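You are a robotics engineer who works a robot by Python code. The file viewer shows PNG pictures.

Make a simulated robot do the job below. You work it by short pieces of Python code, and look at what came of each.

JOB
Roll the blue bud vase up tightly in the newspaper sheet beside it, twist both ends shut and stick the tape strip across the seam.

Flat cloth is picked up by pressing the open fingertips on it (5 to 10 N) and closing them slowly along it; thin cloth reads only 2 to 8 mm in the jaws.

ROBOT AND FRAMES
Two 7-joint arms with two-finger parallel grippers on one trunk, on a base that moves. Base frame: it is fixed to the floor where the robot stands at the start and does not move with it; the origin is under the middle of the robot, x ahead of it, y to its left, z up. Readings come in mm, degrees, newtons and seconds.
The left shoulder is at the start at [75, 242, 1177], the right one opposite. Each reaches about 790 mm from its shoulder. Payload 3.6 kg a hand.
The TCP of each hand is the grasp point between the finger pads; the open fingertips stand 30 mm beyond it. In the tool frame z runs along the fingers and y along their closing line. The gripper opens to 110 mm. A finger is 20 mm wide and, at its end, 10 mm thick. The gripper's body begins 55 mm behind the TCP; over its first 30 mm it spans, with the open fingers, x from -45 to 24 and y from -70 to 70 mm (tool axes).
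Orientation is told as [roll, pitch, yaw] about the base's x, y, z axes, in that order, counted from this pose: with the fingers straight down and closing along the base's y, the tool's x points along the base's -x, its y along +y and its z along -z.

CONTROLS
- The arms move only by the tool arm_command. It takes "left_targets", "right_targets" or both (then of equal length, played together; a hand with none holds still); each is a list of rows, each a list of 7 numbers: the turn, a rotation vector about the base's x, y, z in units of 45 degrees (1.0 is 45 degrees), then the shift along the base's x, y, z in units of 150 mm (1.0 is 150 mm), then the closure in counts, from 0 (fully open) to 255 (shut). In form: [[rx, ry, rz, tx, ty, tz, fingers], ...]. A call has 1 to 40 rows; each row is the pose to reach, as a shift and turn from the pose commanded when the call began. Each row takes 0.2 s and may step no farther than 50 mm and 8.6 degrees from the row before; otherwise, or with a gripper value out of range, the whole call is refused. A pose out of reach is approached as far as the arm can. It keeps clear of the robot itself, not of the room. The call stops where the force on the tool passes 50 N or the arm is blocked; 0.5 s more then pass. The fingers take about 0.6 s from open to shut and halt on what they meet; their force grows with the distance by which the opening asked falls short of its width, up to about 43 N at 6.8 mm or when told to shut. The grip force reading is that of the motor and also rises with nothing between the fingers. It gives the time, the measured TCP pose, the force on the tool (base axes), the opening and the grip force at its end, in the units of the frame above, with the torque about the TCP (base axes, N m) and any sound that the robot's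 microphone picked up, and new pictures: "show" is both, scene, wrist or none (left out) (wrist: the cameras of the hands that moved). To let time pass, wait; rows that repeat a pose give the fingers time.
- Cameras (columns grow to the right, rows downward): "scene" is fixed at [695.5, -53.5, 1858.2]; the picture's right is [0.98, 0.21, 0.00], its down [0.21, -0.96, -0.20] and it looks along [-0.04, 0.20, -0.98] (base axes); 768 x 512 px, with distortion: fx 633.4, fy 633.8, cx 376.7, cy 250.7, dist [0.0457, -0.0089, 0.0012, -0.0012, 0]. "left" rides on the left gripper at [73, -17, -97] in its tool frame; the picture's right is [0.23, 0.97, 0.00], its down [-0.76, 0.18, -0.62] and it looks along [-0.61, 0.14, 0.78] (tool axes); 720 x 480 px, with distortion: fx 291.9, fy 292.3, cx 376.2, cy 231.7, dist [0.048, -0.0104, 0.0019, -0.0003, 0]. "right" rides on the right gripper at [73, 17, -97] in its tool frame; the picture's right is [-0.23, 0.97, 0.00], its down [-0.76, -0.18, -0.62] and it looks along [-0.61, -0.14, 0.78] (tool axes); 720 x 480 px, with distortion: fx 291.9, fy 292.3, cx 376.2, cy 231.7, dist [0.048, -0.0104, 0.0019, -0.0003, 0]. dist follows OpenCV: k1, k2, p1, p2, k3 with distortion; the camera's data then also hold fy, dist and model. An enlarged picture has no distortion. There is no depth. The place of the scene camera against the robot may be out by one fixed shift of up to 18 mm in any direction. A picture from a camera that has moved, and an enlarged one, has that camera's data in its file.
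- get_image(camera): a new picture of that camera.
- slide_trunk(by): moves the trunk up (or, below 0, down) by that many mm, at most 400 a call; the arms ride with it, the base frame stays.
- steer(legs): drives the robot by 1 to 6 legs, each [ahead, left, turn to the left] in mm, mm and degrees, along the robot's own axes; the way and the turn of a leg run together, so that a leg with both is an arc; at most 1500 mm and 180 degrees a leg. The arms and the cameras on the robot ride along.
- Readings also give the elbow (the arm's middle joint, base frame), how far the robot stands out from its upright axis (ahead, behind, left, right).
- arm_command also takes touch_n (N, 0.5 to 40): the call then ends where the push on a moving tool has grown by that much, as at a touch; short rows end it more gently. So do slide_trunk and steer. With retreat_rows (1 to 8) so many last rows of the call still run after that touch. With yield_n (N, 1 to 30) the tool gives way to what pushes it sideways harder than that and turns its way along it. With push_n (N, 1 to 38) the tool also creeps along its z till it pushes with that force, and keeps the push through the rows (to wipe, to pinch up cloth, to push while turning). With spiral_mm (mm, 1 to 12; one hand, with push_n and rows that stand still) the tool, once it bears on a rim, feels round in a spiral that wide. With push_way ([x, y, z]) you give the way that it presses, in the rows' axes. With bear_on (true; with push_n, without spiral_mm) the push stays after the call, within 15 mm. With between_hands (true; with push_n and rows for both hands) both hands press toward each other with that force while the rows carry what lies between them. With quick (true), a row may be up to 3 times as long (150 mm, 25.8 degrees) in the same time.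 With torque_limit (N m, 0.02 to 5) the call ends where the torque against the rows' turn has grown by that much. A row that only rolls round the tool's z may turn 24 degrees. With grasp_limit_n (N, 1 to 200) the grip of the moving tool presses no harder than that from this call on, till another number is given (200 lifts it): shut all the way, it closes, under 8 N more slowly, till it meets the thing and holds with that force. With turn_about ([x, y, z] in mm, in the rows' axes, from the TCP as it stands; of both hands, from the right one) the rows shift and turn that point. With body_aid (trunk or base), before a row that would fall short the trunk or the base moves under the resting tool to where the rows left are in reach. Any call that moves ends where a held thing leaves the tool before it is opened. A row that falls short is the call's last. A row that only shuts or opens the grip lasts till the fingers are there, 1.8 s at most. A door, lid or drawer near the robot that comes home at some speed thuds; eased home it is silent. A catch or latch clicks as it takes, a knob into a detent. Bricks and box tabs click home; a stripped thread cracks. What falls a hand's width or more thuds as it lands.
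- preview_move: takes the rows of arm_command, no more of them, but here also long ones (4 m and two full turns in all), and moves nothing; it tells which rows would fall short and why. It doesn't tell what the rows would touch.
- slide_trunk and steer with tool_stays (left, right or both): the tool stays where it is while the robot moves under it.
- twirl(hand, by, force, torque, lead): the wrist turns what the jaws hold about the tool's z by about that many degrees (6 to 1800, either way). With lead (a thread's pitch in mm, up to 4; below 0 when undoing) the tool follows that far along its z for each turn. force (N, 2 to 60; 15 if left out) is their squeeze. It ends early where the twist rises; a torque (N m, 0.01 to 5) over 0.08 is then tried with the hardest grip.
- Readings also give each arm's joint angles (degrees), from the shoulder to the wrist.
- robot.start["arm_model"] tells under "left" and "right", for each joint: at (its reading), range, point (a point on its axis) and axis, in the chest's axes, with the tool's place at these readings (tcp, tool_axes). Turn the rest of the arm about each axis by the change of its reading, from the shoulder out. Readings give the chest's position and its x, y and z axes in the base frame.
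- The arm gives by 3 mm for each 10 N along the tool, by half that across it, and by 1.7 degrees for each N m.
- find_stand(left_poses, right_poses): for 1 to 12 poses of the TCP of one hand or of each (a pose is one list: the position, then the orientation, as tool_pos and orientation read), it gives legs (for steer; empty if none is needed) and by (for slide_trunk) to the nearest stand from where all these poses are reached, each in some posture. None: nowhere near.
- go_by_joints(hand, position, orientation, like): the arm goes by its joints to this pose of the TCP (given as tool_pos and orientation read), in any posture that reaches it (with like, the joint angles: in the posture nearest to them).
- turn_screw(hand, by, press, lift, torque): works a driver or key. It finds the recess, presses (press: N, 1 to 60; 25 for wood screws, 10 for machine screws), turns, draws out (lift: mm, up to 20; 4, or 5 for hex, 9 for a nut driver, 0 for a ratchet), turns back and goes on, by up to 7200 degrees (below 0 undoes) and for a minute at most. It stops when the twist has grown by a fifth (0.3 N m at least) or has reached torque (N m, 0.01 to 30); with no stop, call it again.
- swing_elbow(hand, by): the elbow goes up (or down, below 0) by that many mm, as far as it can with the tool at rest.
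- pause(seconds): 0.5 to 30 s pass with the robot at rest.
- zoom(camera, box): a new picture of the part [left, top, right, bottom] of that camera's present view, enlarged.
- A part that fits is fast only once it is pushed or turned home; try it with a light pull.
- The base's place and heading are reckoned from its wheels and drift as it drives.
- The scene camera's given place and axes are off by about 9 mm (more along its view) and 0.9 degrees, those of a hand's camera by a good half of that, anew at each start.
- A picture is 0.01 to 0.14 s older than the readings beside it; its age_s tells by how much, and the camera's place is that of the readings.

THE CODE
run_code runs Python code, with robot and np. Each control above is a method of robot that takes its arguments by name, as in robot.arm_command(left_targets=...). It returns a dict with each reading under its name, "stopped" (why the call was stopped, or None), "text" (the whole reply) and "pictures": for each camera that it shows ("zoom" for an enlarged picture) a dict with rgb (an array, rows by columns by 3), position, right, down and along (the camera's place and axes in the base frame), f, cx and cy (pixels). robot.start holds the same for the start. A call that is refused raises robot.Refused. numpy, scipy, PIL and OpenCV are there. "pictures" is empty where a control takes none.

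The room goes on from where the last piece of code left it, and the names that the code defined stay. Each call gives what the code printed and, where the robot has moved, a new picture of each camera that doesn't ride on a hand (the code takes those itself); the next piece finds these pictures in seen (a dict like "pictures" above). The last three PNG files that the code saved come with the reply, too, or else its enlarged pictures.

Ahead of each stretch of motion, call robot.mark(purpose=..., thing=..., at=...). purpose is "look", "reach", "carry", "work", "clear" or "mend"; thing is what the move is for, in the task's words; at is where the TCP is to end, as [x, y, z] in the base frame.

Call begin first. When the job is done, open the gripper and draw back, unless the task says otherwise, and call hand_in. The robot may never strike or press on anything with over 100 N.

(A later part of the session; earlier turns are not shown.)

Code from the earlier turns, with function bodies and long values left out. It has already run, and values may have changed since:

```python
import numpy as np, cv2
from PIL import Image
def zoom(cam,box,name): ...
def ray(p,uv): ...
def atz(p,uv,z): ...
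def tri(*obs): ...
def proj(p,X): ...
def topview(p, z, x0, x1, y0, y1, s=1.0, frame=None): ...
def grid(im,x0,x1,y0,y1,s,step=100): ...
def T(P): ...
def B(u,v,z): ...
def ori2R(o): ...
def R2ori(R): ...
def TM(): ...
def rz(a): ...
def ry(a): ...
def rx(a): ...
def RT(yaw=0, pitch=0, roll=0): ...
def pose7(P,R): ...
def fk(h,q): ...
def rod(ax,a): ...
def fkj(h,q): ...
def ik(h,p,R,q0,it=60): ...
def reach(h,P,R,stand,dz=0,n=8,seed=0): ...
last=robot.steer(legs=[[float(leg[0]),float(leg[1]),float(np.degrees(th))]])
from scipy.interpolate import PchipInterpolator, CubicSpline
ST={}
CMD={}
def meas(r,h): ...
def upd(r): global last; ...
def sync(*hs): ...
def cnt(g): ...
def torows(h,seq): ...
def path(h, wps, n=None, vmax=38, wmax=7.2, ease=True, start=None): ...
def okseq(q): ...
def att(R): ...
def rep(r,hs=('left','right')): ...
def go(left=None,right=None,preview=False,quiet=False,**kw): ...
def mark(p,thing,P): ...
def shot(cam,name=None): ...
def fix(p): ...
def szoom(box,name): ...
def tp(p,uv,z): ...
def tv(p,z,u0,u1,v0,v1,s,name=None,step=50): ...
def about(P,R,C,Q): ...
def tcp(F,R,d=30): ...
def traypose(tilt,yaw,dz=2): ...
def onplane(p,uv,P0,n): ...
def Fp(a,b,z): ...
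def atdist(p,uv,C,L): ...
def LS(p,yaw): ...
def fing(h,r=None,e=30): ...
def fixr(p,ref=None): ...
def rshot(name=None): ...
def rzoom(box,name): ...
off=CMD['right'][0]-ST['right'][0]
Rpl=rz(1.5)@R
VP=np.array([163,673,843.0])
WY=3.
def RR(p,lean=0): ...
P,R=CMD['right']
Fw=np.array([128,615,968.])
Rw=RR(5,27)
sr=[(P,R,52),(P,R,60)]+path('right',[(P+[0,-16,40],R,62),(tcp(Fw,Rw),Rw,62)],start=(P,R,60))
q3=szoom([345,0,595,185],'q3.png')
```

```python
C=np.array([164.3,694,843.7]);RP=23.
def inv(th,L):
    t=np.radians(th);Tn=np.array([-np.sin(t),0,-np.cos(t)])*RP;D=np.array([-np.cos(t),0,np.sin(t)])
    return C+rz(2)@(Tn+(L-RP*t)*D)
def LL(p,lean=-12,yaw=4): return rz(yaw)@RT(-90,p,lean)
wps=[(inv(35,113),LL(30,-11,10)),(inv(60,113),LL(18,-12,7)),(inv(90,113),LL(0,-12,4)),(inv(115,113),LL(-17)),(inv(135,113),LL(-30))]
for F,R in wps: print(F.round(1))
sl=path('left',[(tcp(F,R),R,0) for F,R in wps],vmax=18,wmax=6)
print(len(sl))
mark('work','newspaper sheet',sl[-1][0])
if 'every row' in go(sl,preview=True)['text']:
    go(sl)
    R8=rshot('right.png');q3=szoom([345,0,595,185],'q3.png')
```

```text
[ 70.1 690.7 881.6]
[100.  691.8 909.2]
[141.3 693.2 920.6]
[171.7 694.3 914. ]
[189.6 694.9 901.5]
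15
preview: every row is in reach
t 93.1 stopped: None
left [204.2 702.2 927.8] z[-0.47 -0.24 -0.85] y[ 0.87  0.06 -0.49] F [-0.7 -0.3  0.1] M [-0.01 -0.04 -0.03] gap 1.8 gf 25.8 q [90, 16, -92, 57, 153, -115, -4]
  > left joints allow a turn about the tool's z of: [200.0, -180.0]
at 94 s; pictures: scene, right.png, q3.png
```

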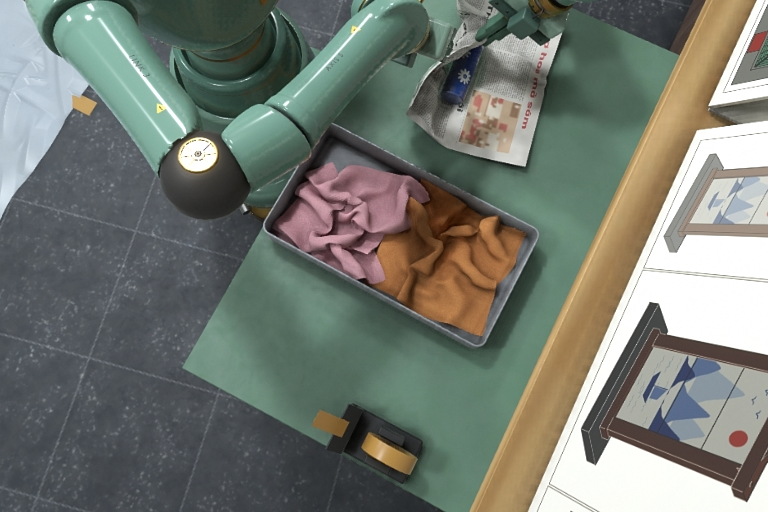

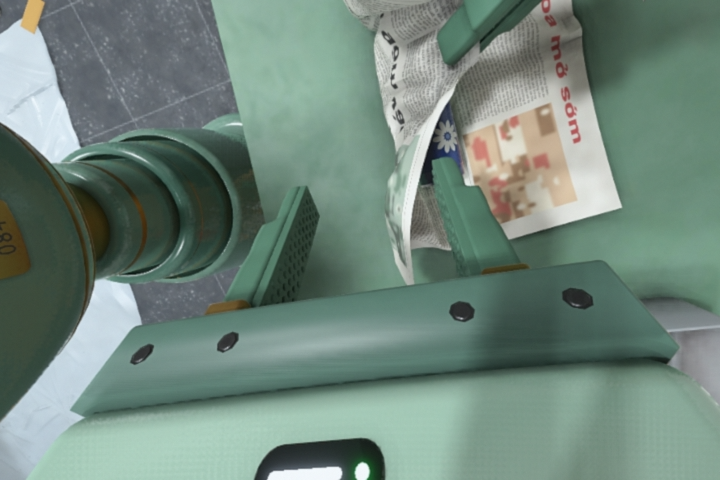

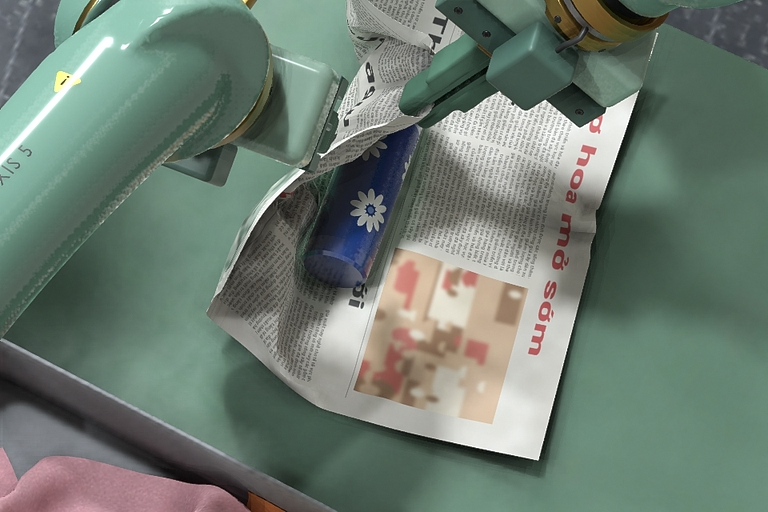

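```python
qa=rzoom([330,0,630,290],'qa.png');qb=szoom([400,0,560,130],'qb.png');L8=shot('left')
im=tv(q3,843,60,360,500,840,2.4,'tv.png',step=20)
```

```text
at 94 s; pictures: qa.png, qb.png, tv.png
```

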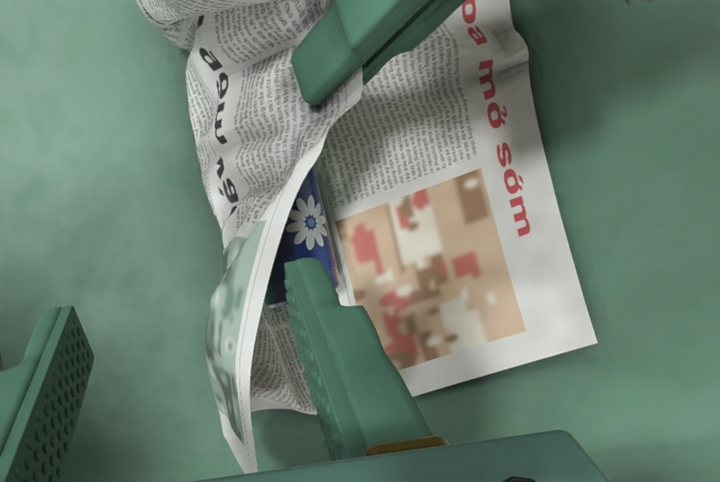

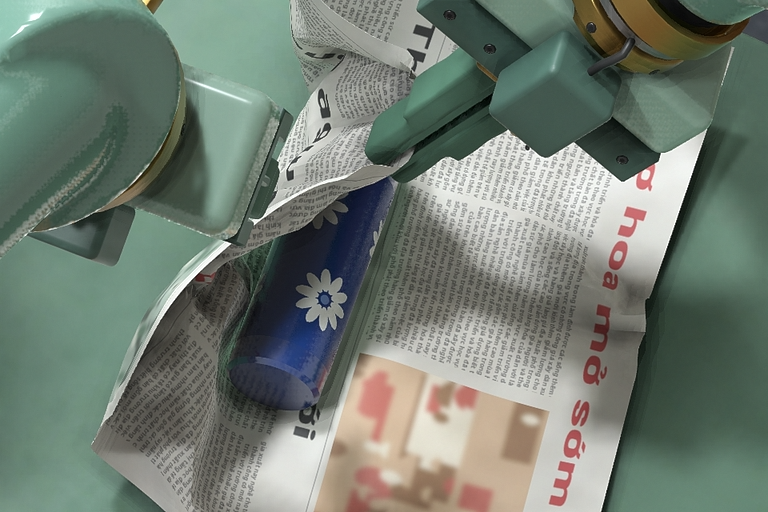

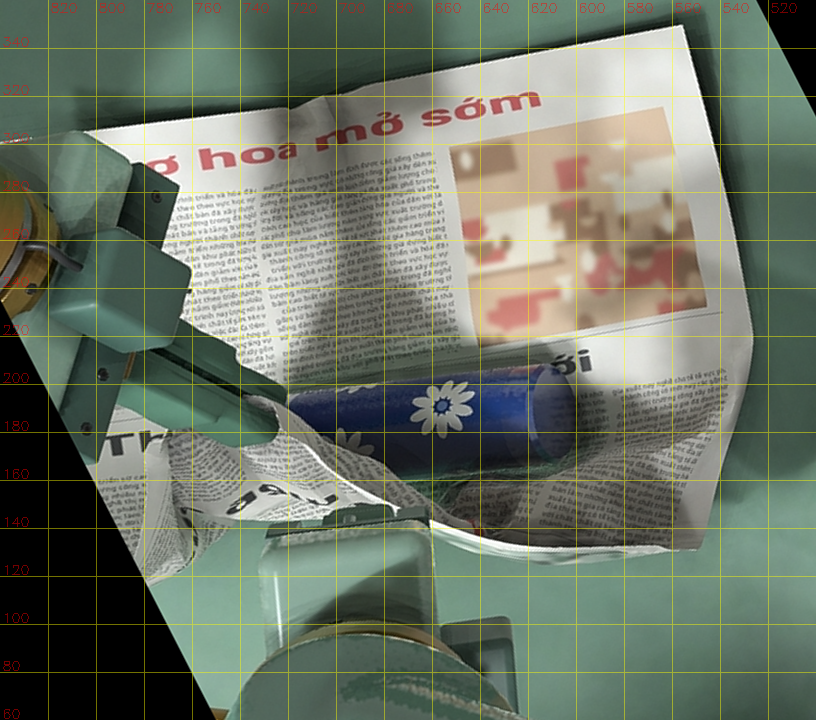

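```python
def tricurve(p1,pts1,p2,poly2):
    poly2=np.array(poly2,float);t=np.linspace(0,len(poly2)-1,200)
    dens=np.stack([np.interp(t,np.arange(len(poly2)),poly2[:,k]) for k in (0,1)],1)
    for uv in pts1:
        best=min((tri((p1,uv),(p2,b_)) for b_ in dens),key=lambda x:x[1][0]) 
        print(uv,T(best[0]).round(1),best[1][0])
tricurve(qb,[(92,445),(150,320),(200,258),(250,250),(300,218),(350,185)],qa,[(256,472),(251,400),(252,320),(268,250),(295,195),(330,130),(360,95)])
print('vase bottom rim',tp(qb,(230,365),843),tp(qb,(322,395),843),'front silhouette',tp(qb,(395,190),843),tp(qb,(360,290),843))
```

```text
(92, 445) [144.  530.1 893.6] 4.3
(150, 320) [145.3 562.8 948.1] 0.0
(200, 258) [149.8 598.3 941.5] 0.1
(250, 250) [161.8 625.7 912.2] 0.0
(300, 218) [174.  645.9 915.2] 0.1
(350, 185) [186.6 664.  922.5] 0.1
vase bottom rim [168.2 609.9 843. ] [209.4 615.4 843. ] front silhouette [196.3 716.5 843. ] [203.  666.9 843. ]
at 94 s; pictures: none, as the robot has not moved
```

```python
WY=8.
Rw=RR(0,25)
wps=[(92,628,935),(96,629,893),(122,632,886),(152,635,885)]
sr=path('right',[(tcp(F,Rw),Rw,62) for F in wps],vmax=18)
mark('work','newspaper sheet',sr[-1][0])
if 'every row' in go(right=sr,preview=True)['text']:
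    go(right=sr)
    R8=rshot('right.png');qb=szoom([380,0,580,170],'qb.png')
```

```text
preview: every row is in reach
t 96.3 stopped: None
right [154.8 623.1 914. ] z[-0.06  0.42 -0.91] y[ 0.99  0.13 -0.  ] F [-1.4  0.9 -0.4] M [0.01 0.05 0.  ] gap 61.2 gf 0.1 q [98, 22, -106, 96, -97, 60, -45]
  > right joints allow a turn about the tool's z of: [220.0, -120.0]
at 96 s; pictures: scene, right.png, qb.png
```

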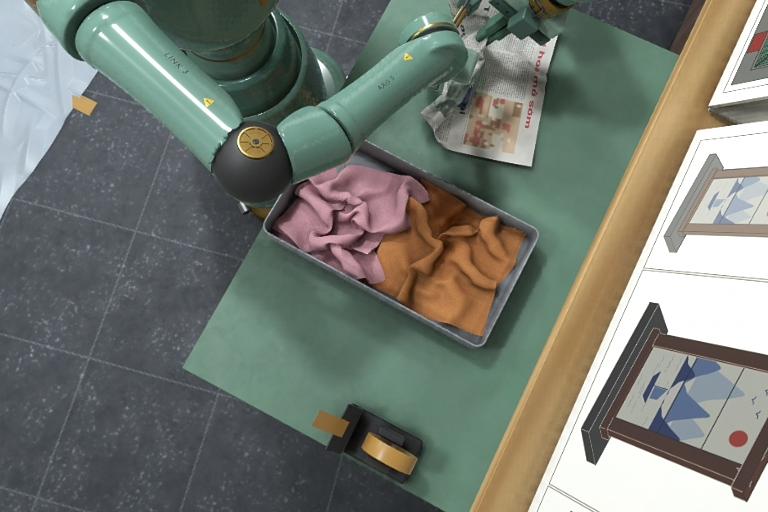

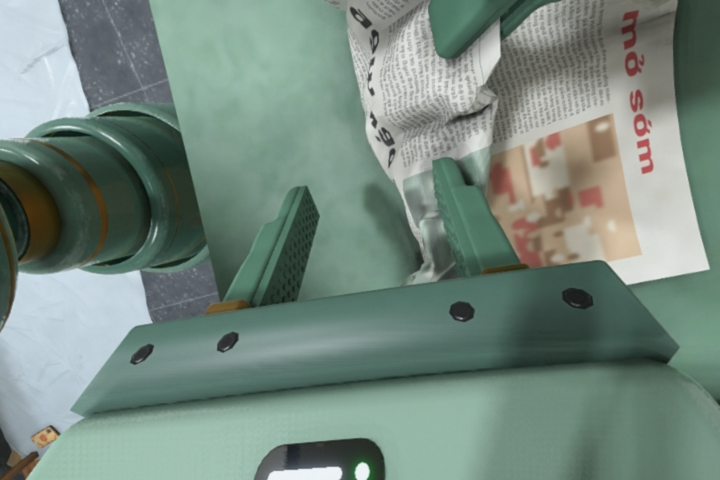

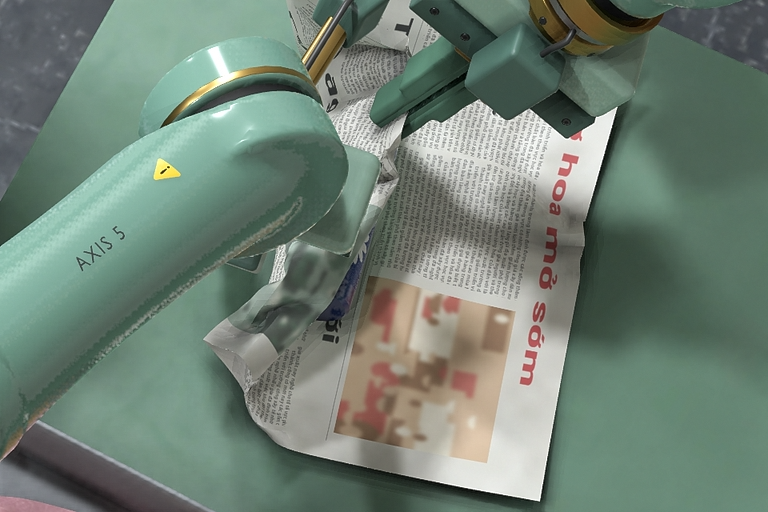

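```python
qa=rzoom([310,0,610,290],'qa.png');qc=szoom([405,60,515,160],'qc.png');qd=szoom([430,0,530,70],'qd.png')
```

```text
at 96 s; pictures: qa.png, qc.png, qd.png
```

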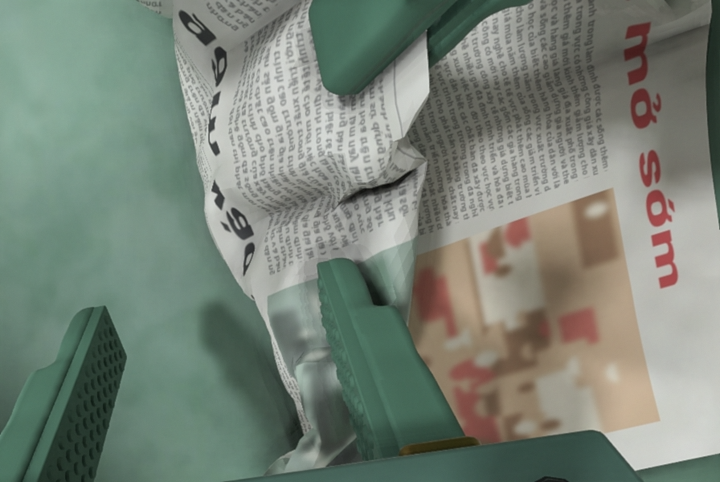

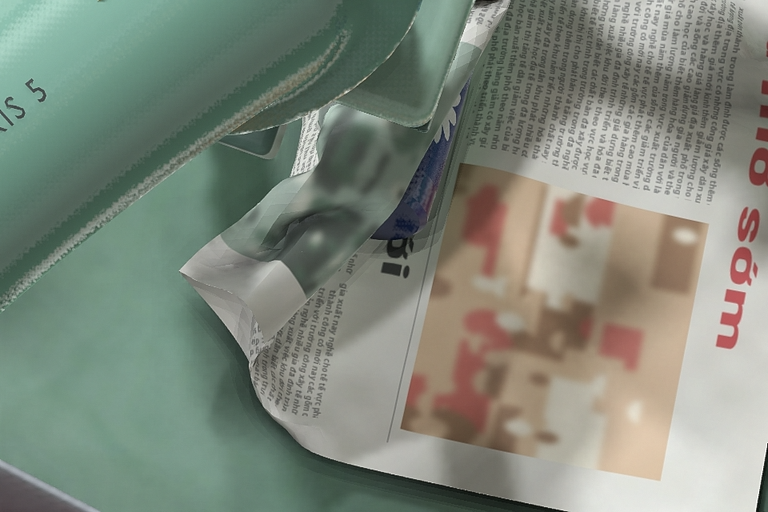

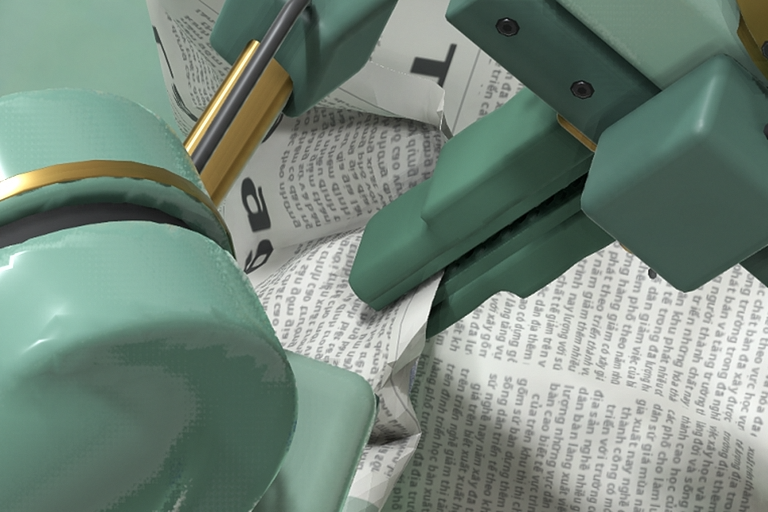

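```python
print('cam',T(R8['position']))
print('rear',[tp(qa,uv,860) for uv in [(175,30),(205,200),(255,310),(300,420)]])
print('edge');tricurve(qd,[(442,275),(425,345),(420,430),(410,490)],qa,[(430,30),(428,100),(405,140),(427,160),(418,240),(410,300)])
print('vase front',tp(qc,(428,228),843),tp(qc,(462,100),843))
print('rule',tp(qc,(388,441),823),tp(qc,(440,225),823))
X,e=tri((qd,(252,208)),(qa,(190,28)));print('a',T(X),e)
print('corner',[tp(qc,(179,270),z) for z in (860,880,900)],[tp(qc,(262,345),z) for z in (860,880,900)])
```

```text
cam [ 171.04  646.81 1032.57]
rear [array([144.8, 717.7, 860. ]), array([149.9, 667.6, 860. ]), array([164.2, 630.3, 860. ]), array([178.1, 589.8, 860. ])]
edge
(442, 275) [202.6 686.5 926.6] 1.7
(425, 345) [205.8 680.5 911.5] 0.0
(420, 430) [210.9 679.2 880.6] 0.0
(410, 490) [215.  666.5 877.9] 0.1
vase front [219.2 612.3 843. ] [209.6 658.7 843. ]
rule [238.6 547.3 823. ] [220.9 624.6 823. ]
a [154.36 704.5  892.1 ] [0.8, 0.8]
corner [array([154.9, 554.2, 860. ]), array([157.6, 545.7, 880. ]), array([160.3, 537.2, 900. ])] [array([190.1, 543.3, 860. ]), array([192.1, 535. , 880. ]), array([194.2, 526.7, 900. ])]
at 96 s; pictures: none, as the robot has not moved
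```

```python
WY=11.
Rw=RR(0,25);Rl=LL(-33,-13,9)
sr=path('right',[(tcp((168,638,879),Rw),Rw,62),(tcp((178,640,874),Rw),Rw,62)],n=8)
sl=path('left',[(tcp((202,697,888),Rl),Rl,0),(tcp((210,699,873),Rl),Rl,0)],n=8)
mark('work','newspaper sheet',sl[-1][0])
if 'every row' in go(sl,sr,preview=True)['text']:
    go(sl,sr,touch_n=8)
    R8=rshot('right.png');qb=szoom([380,0,580,170],'qb.png')
```

```text
preview: every row is in reach
t 98.5 stopped: None
left [223.8 708.3 897.3] z[-0.49 -0.3  -0.82] y[ 0.83  0.13 -0.54] F [0.1 0.1 0.8] M [-0.    0.01 -0.04] gap 1.8 gf 26.0 q [83, 10, -83, 42, 149, -122, -4]
right [180.2 627.5 902.5] z[-0.08  0.42 -0.9 ] y[0.98 0.18 0.  ] F [0.3 0.3 0.9] M [ 0.02 -0.    0.  ] gap 61.2 gf 0.1 q [95, 19, -105, 86, -93, 62, -56]
  > left joints allow a turn about the tool's z of: [190.0, -180.0]
  > right joints allow a turn about the tool's z of: [230.0, -110.0]
at 99 s; pictures: scene, right.png, qb.png
```

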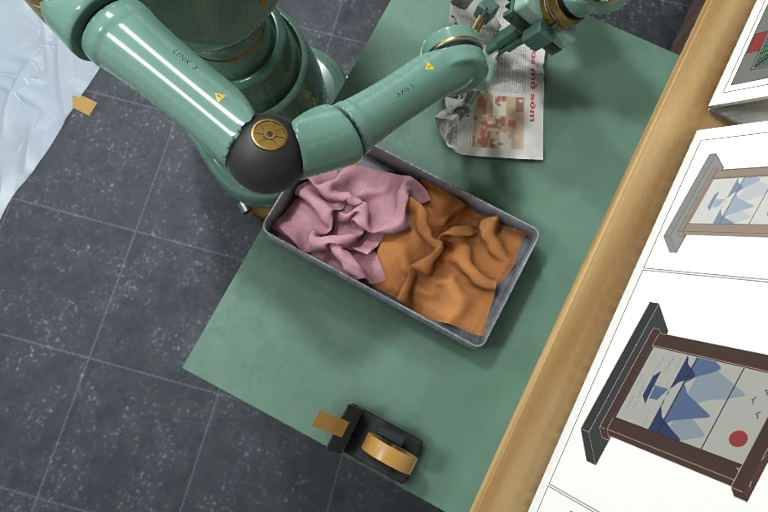

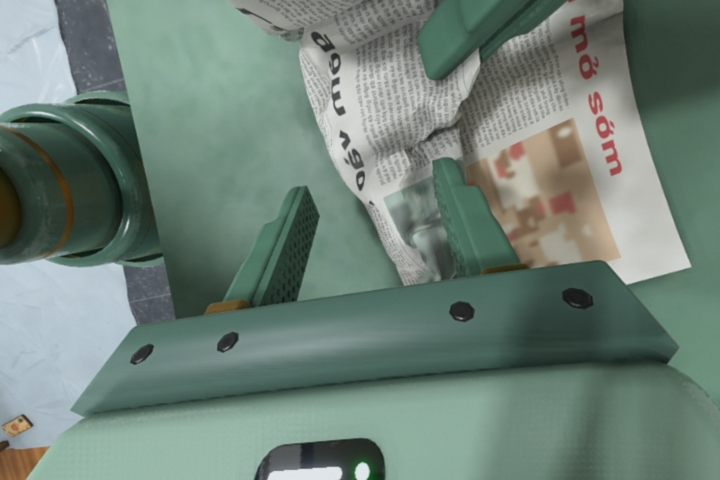

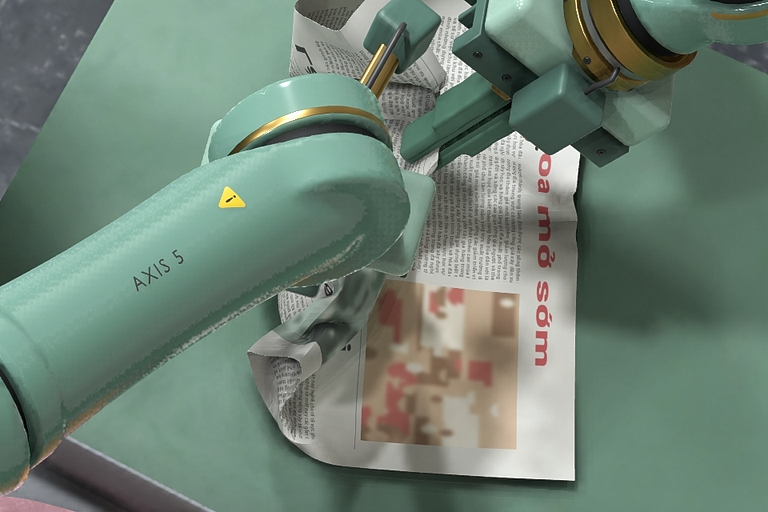

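```python
qa=rzoom([270,0,570,290],'qa.png');qc=szoom([425,70,525,165],'qc.png')
im=tv(qb,823,100,400,520,880,2.3,'tv.png',step=20)
```

```text
at 99 s; pictures: qa.png, qc.png, tv.png
```

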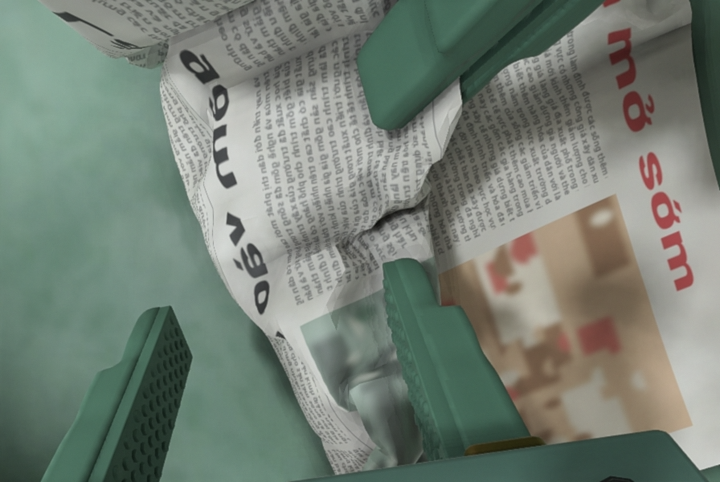

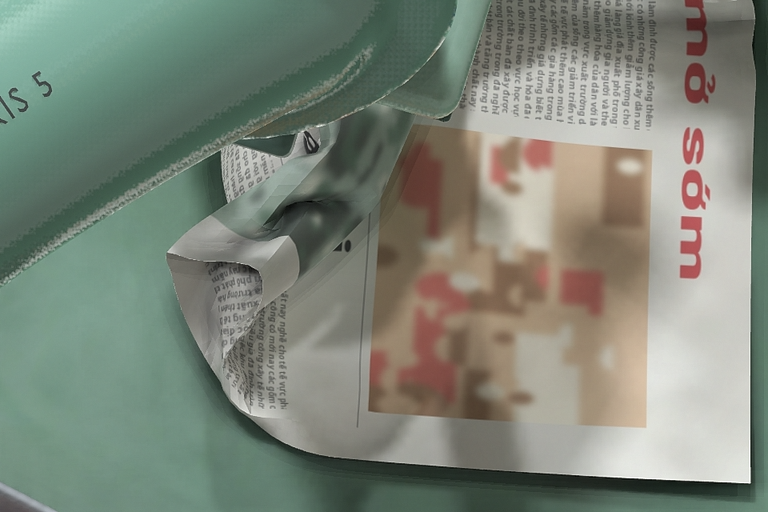

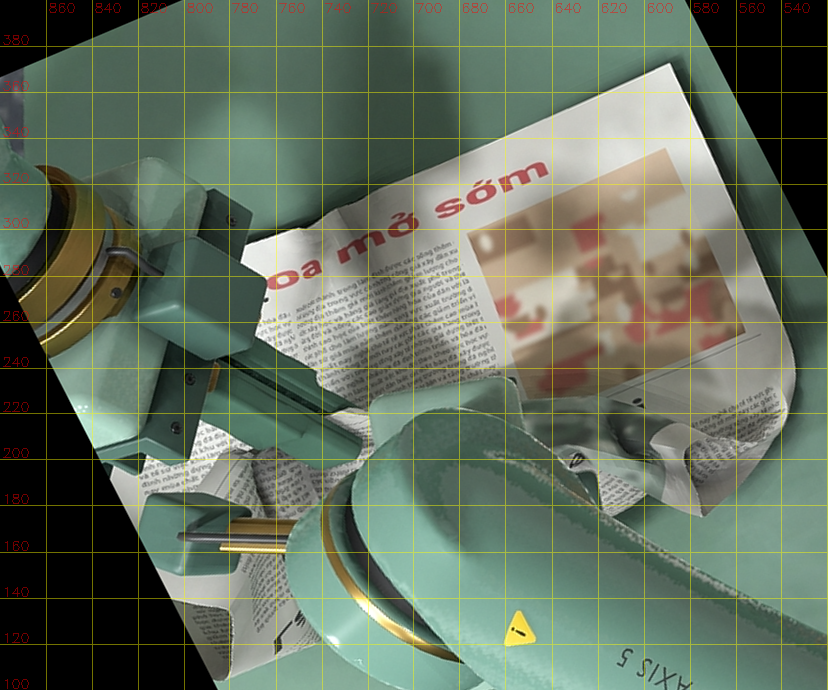

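```python
WY=22.
def SP(s,a,z=822.): 
    X=np.array([372,588,0.])+rz(WY)@[s-300,a+150,0];X[2]=z;return X
Rpin=RR(0,52)
Fpin=SP(262,-5,830)
print(Fpin)
R1_=rz(-8)@RR(0,32);R2_=RR(0,48)
sr=path('right',[(tcp((180,622,920),R1_),R1_,50),(tcp((255,622,915),R2_),R2_,10),(tcp(SP(264,-45,872),Rpin),Rpin,0),(tcp(Fpin+[0,0,14],Rpin),Rpin,0)],vmax=26)
r=go(right=sr+path('right',[(tcp(Fpin,Rpin),Rpin,0)],start=sr[-1]),preview=True)
mark('work','newspaper sheet',tcp(Fpin,Rpin))
if 'every row' in r['text']:
    go(right=sr)
    R8=rshot('right.png');qb=szoom([380,0,600,170],'qb.png');im=tv(qb,823,80,400,520,880,2.3,'tv.png',step=20)
```

```text
[282.45 708.21 830.  ]
preview: right hand would fall short: row 8, 9, 10, 11, 12, 13 (row 8: the arm is stretched; short by 20.0 mm and 1.0 degrees; the last pose is in reach with the trunk moved by -150.0 mm; with body_aid the robot looks for a place from which the rows are in reach)
at 99 s; pictures: scene
```

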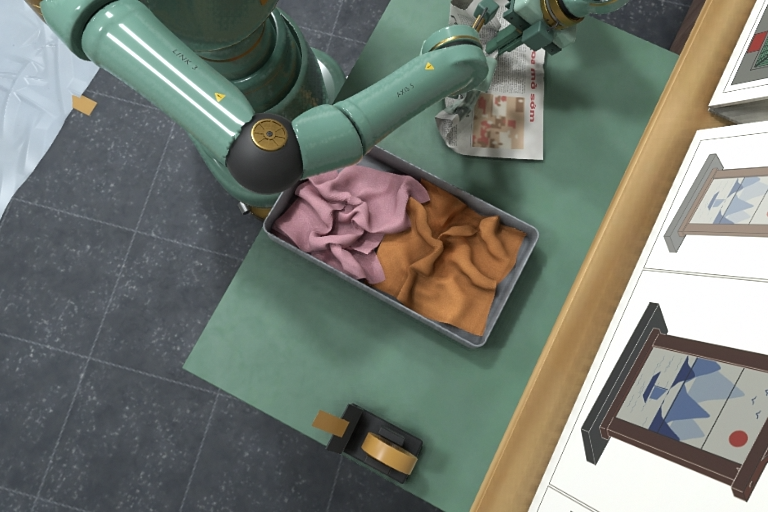

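```python
Rpin=rz(-6)@RT(-90,0,52)
R1_=rz(6)@RT(-90,0,33);R2_=rz(-3)@RT(-90,0,48)
sr=path('right',[(tcp((182,622,920),R1_),R1_,50),(tcp((258,625,915),R2_),R2_,10),(tcp((284,668,872),Rpin),Rpin,0),(tcp(Fpin+[0,0,14],Rpin),Rpin,0)],vmax=26)
r=go(right=sr+path('right',[(tcp(Fpin,Rpin),Rpin,0)],start=sr[-1]),preview=True)
mark('work','newspaper sheet',tcp(Fpin,Rpin))
if 'every row' in r['text']:
    go(right=sr)
    R8=rshot('right.png');qb=szoom([380,0,600,170],'qb.png');im=tv(qb,823,80,400,520,880,2.3,'tv.png',step=20)
```

```text
preview: every row is in reach
t 101.7 stopped: None
right [279.6 684.9 862.6] z[ 0.08  0.78 -0.61] y[ 0.99 -0.11 -0.  ] F [-0.2  0.8 -0.3] M [-0.02 -0.01  0.02] gap 28.3 gf 0.1 q [75, 9, -86, 53, -75, 48, -77]
  > right joints allow a turn about the tool's z of: [290.0, -90.0]
at 102 s; pictures: scene, right.png, qb.png, tv.png
```

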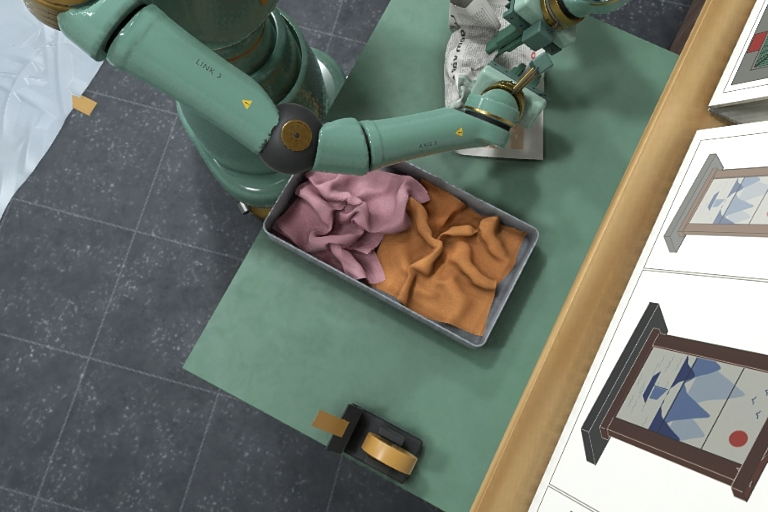

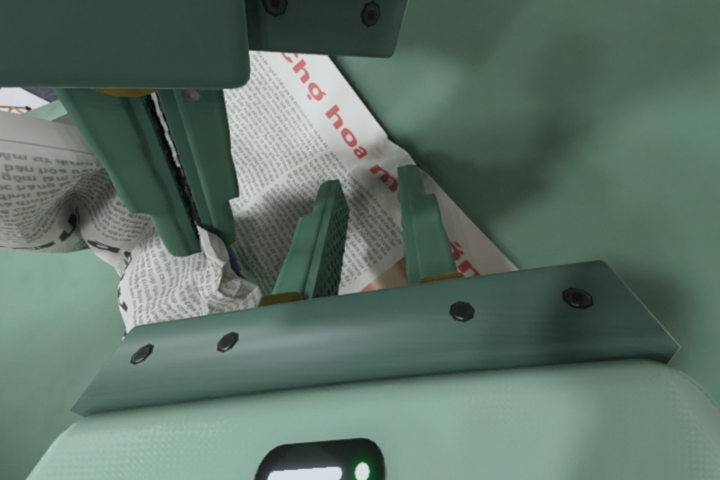

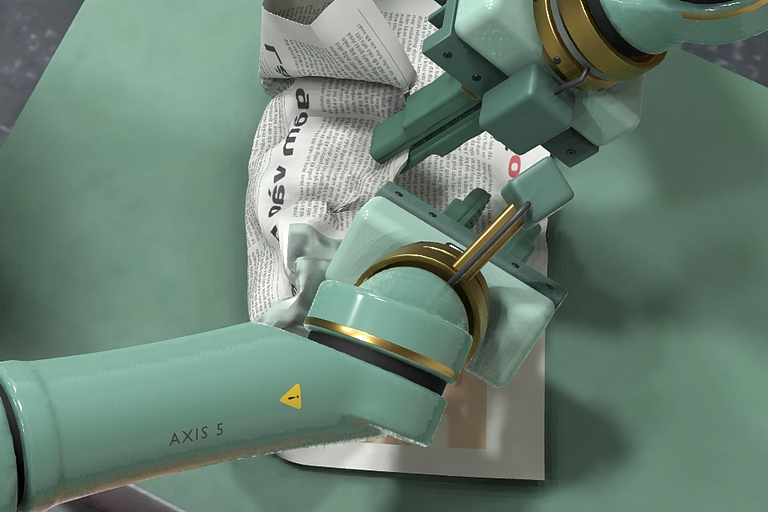

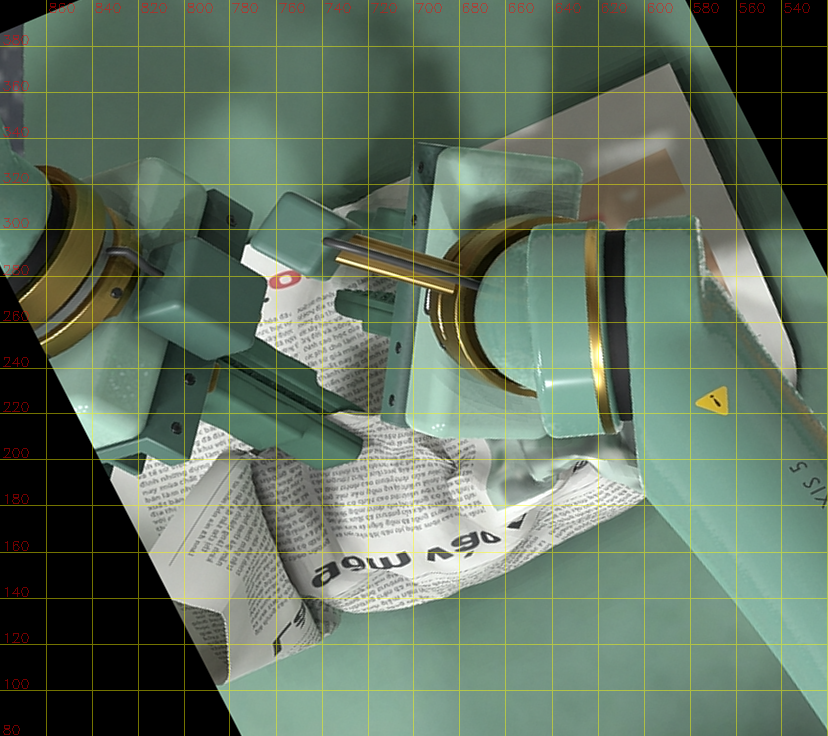

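```python
go(right=path('right',[(tcp(Fpin+[0,0,-5],Rpin),Rpin,0)],n=5,ease=False),touch_n=4,grasp_limit_n=200)
P,R=CMD['right']
go(right=[(P,R,0)]*5,push_n=14,push_way=[0,0,-1],bear_on=True)
Rl=LL(-36,-10,18)
f=rz(WY)@[1,0,0]
F0=np.array([209,699,873.])
F1=F0-30*f+[0,0,-8];F2=F0-52*f+[0,0,-9.5]
sl=path('left',[(tcp(F1,Rl),Rl,0),(tcp(F2,Rl),Rl,0)],n=9)
mark('work','blue bud vase',sl[-1][0])
if 'every row' in go(sl,preview=True)['text']:
    go(sl,touch_n=4);rep(last,('right',))
    R8=rshot('right.png');qb=szoom([380,0,600,170],'qb.png')
```

```text
t 105.4 stopped: stopped in row 5 (right hand): the force on the tool changed by as much as was asked; the commanded pose now lies on the row's line, as far along as the tool got
right [278.7 684.6 847.9] z[ 0.08  0.78 -0.61] y[ 0.99 -0.11 -0.  ] F [0.1 0.3 0.6] M [-0.03  0.02 -0.01] gap 0.2 gf 22.1 q [73, 8, -85, 50, -74, 49, -80]
  > right joints allow a turn about the tool's z of: [290.0, -90.0]
  > stopped in row 5 (right hand): the force on the tool changed by as much as was asked; the commanded pose now lies on the row's line, as far along as the tool got
t 106.6 stopped: None
right [279.7 684.9 847.4] z[ 0.09  0.79 -0.6 ] y[ 0.99 -0.11  0.  ] F [-0.8 -0.2 14.5] M [0.18 0.02 0.  ] gap 0.2 gf 21.0 q [73, 7, -84, 49, -74, 49, -82]
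  > right joints allow a turn about the tool's z of: [290.0, -90.0]
preview: every row is in reach
t 109.4 stopped: stopped in row 9 (left hand): the force on the tool changed by as much as was asked; the commanded pose now lies on the row's line, as far along as the tool got
left [183.9 694.5 891. ] z[-0.49 -0.34 -0.8 ] y[ 0.77  0.25 -0.58] F [-0.5  0.6  1.9] M [ 0.    0.03 -0.04] gap 1.8 gf 26.3 q [80, 18, -84, 60, 147, -112, 8]
  > left joints allow a turn about the tool's z of: [210.0, -180.0]
  > stopped in row 9 (left hand): the force on the tool changed by as much as was asked; the commanded pose now lies on the row's line, as far along as the tool got
t 109.4 stopped: stopped in row 9 (left hand): the force on the tool changed by as much as was asked; the commanded pose now lies on the row's line, as far along as the tool got
right [279.6 684.9 847.3] z[ 0.09  0.79 -0.6 ] y[ 0.99 -0.11  0.  ] F [-0.1 -0.4 13.9] M [ 0.22 -0.   -0.03] gap 0.2 gf 21.5 q [73, 8, -84, 49, -74, 49, -82]
  > left joints allow a turn about the tool's z of: [210.0, -180.0]
  > stopped in row 9 (left hand): the force on the tool changed by as much as was asked; the commanded pose now lies on the row's line, as far along as the tool got
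at 110 s; pictures: scene, right.png, qb.png
```

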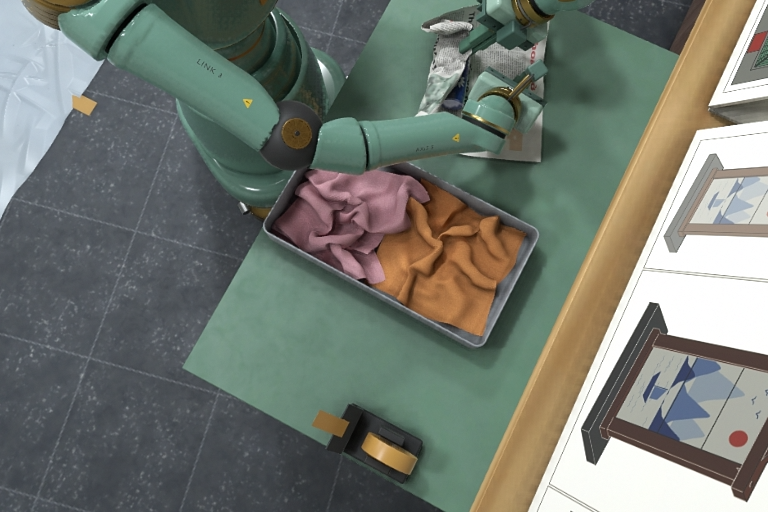

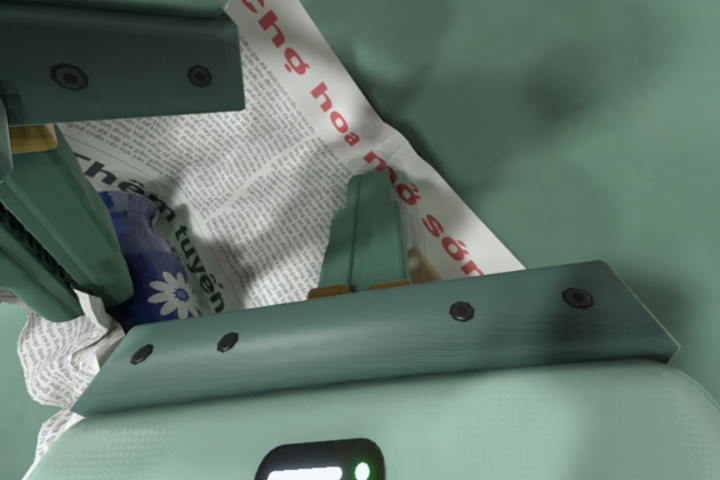

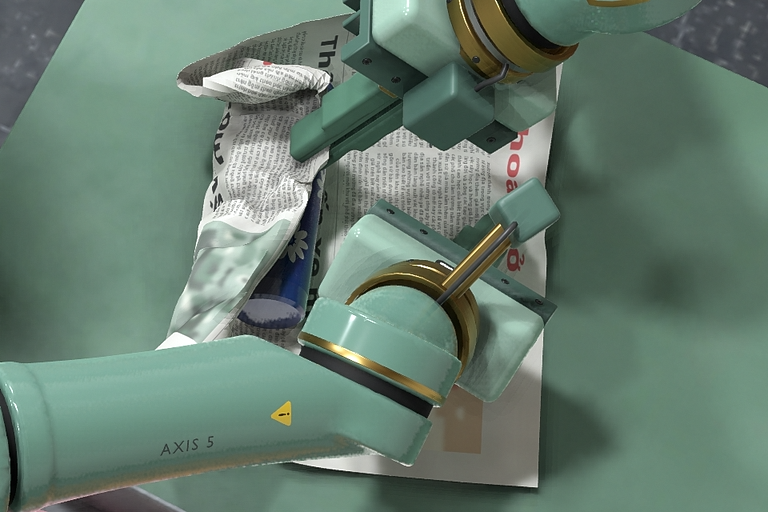

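```python
PR0,RR0=ST['right'][0].copy(),ST['right'][1].copy()
# commanded pose of the right hand lies 'deeper' by its give; rows are relative, so work with differences
sync('right','left')
pin0=PR0+30*RR0[:,2]+[0,6,0];pin0[2]=822
pin1=np.array([294,660,822.])
FL0=ST['left'][0]+30*ST['left'][1][:,2]
rel0=rz(-22)@(FL0-pin0);print(pin0,rel0)
keys=[0,0.15,0.4,0.65,0.85,1]
rel=PchipInterpolator(keys,[rel0,[rel0[0]-3,19,70],[-150,19,96],[-196,19,74],[-221,19,42],[-228,19,20]])
pit=PchipInterpolator(keys,[-36,-28,-3,14,26,32]);yw=PchipInterpolator(keys,[-4,-2,2,6,9,10])
N=18;sl=[];sr=[]
for k in range(1,N+1):
    t=k/N;t=0.6*t+0.4*(0.5-0.5*np.cos(np.pi*t));q=t*t*(3-2*t)
    psi=22*(1-q);pin=pin0+(pin1-pin0)*q
    Rl=rz(psi+yw(t))@RT(-90,float(pit(t)),-10)
    sl.append((tcp(pin+rz(psi)@rel(t),Rl),Rl,0))
    Q=rz(psi-22);sr.append((pin+Q@(PR0-pin0),Q@RR0,0))
print(okseq([CMD['left']]+sl),okseq(sr))
mark('mend','newspaper sheet',sl[-1][0])
if 'every row' in go(sl,sr,preview=True)['text']:
    go(sl,sr)
    R8=rshot('right.png');qb=szoom([345,0,595,185],'qb.png');im=tv(qb,823,0,380,480,860,2.2,'tv.png',step=20)
```

```text
[282.33 714.63 822.  ] [-116.37   14.39   44.98]
True True
preview: every row is in reach
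t 114.8 stopped: None
left [ 50.4 680.9 863.7] z[ 0.54 -0.08 -0.84] y[0.84 0.15 0.53] F [-1.2 -0.7  0. ] M [-0.    0.01  0.  ] gap 1.8 gf 26.1 q [77, 26, -107, 133, 62, -112, 65]
right [279.3 634.3 846.8] z[ 0.38  0.7  -0.6 ] y[ 0.88 -0.47  0.  ] F [-1.2  1.  12.3] M [ 0.21 -0.11  0.08] gap 0.2 gf 21.2 q [78, 21, -99, 74, -100, 19, -17]
  > left joints allow a turn about the tool's z of: [270.0, -190.0]
  > right joints allow a turn about the tool's z of: [240.0, -150.0]
at 115 s; pictures: scene, right.png, qb.png, tv.png
```

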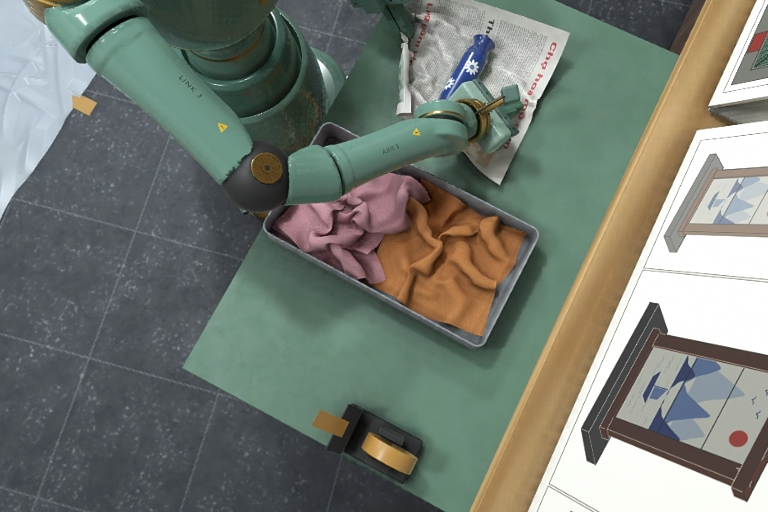

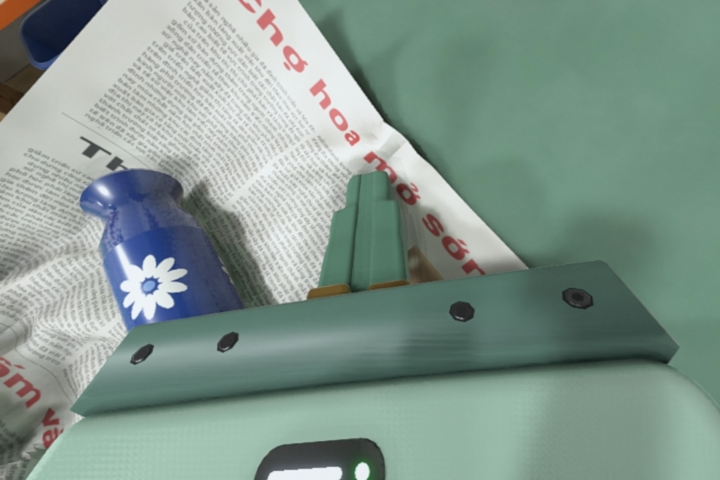

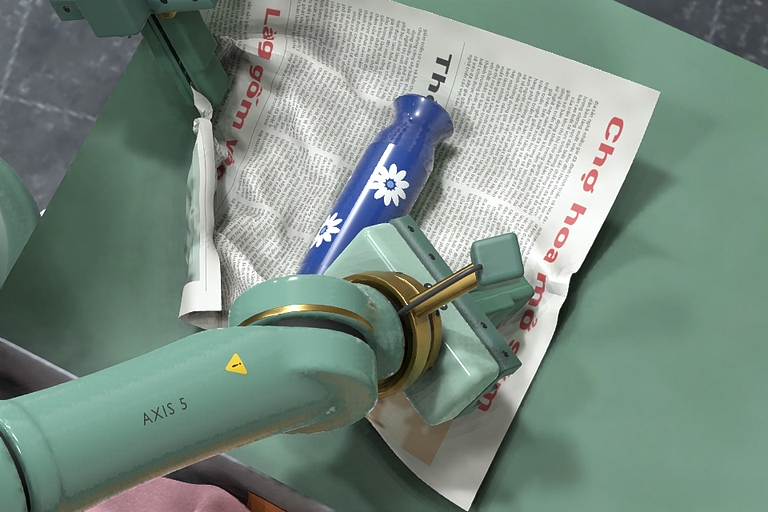

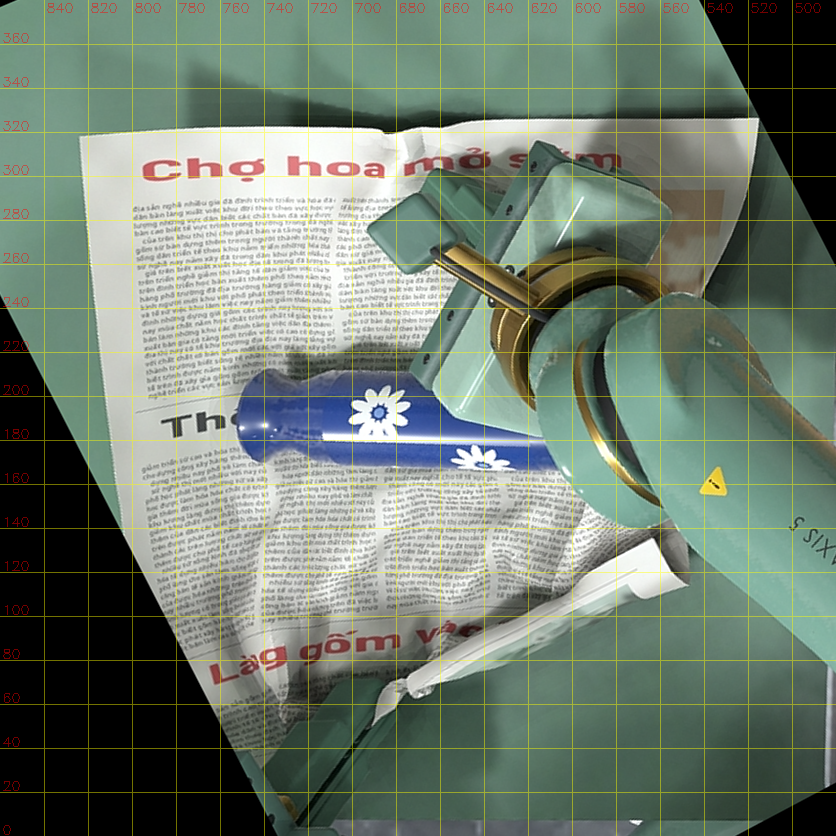

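```python
qc=szoom([430,20,510,110],'qc.png');qd=szoom([370,0,470,120],'qd.png');L8=shot('left','left.png')
```

```text
at 115 s; pictures: qc.png, qd.png, left.png
```

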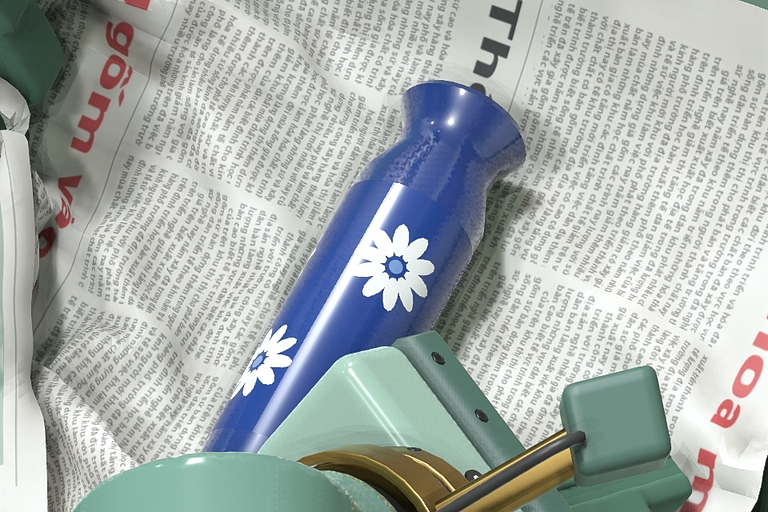

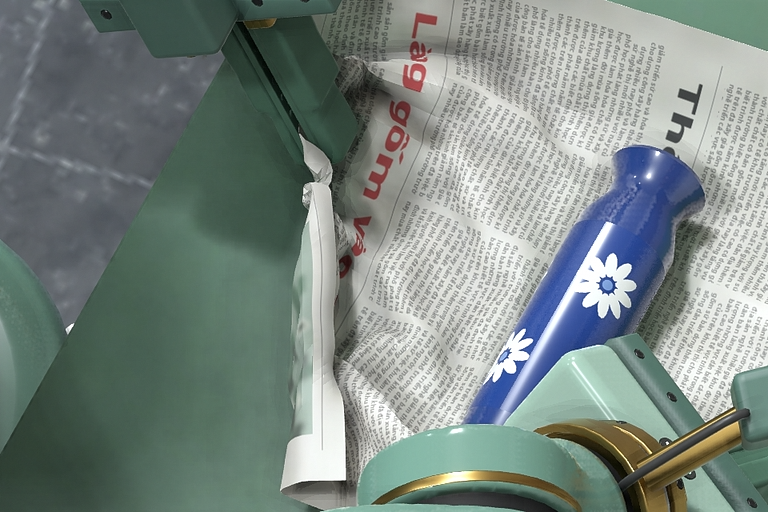

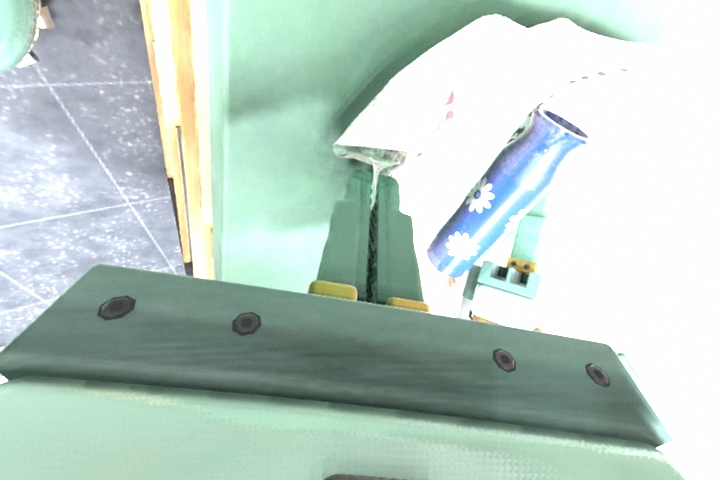

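```python
ql=zoom('left',[290,0,620,220],'ql.png')
g=(np.clip((ql['rgb'].astype(float)/255)**6,0,1)*255).astype(np.uint8);Image.fromarray(g).save('ql2.png')
print('vase',tp(qc,(404,98),843.5),tp(qc,(525,158),843.5),tp(qc,(205,450),843.5),tp(qc,(330,215),843.5))
```

```text
vase [173.2 728.  843.5] [214.2 726.7 843.5] [169.8 597.7 843.5] [169.9 683.  843.5]
at 115 s; pictures: ql.png, ql2.png
```

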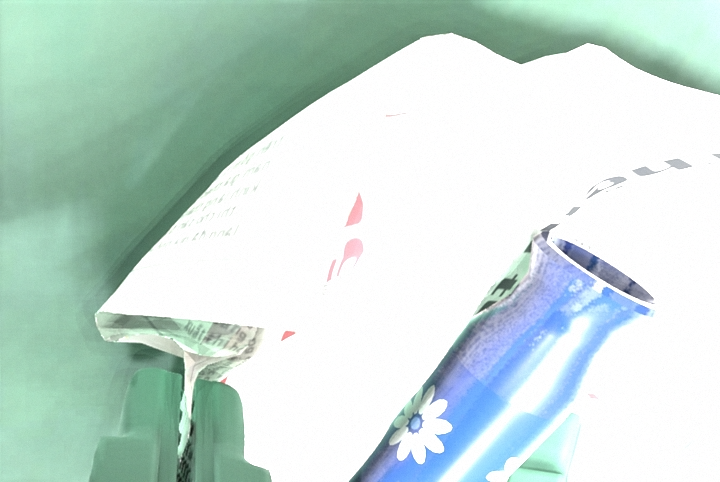

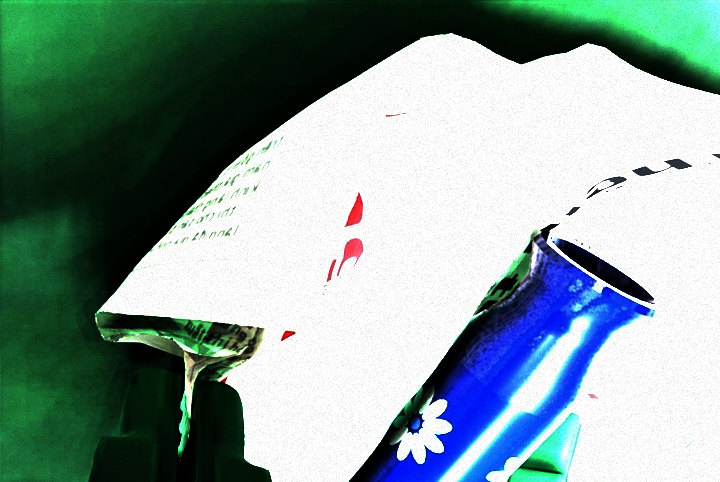

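```python
def syncF(*hs):
    for h in hs:
        P,R=ST[h];F=TM().T@np.array(last[h+'_wrist_force'])
        if np.linalg.norm(F)<2.5: F=F*0
        z=R[:,2];Fa=(F@z)*z
        CMD[h]=(P-0.3*Fa-0.15*(F-Fa),R.copy())
syncF('right')
WY=0.
Rg=rz(-1)@RT(-90,0,25)
VG=np.array([192.5,650.5,844.])
Pg=VG-22*Rg[:,2]
Rm=rz(-14)@RT(-90,0,40)
mark('reach','blue bud vase',Pg)
sr=path('right',[(CMD['right'][0]+[-4,-2,28],None,20),(Pg+[25,-12,55],Rm,66),(Pg+[0,-9,22],Rg,66)],vmax=28)
if 'every row' in go(right=sr,preview=True)['text']:
    go(right=sr)
    R8=rshot('right.png');im=tv(R8,843.5,60,300,540,800,3.2,'tv.png',step=20)
```

```text
preview: every row is in reach
t 117.3 stopped: None
right [192.7 631.1 881.3] z[ 0.01  0.41 -0.91] y[ 1.   -0.02 -0.  ] F [ 0.5 -0.6 -0.5] M [ 0.02 -0.03 -0.01] gap 66.3 gf 0.1 q [97, 17, -111, 85, -93, 54, -40]
  > right joints allow a turn about the tool's z of: [210.0, -130.0]
at 117 s; pictures: scene, right.png, tv.png
```

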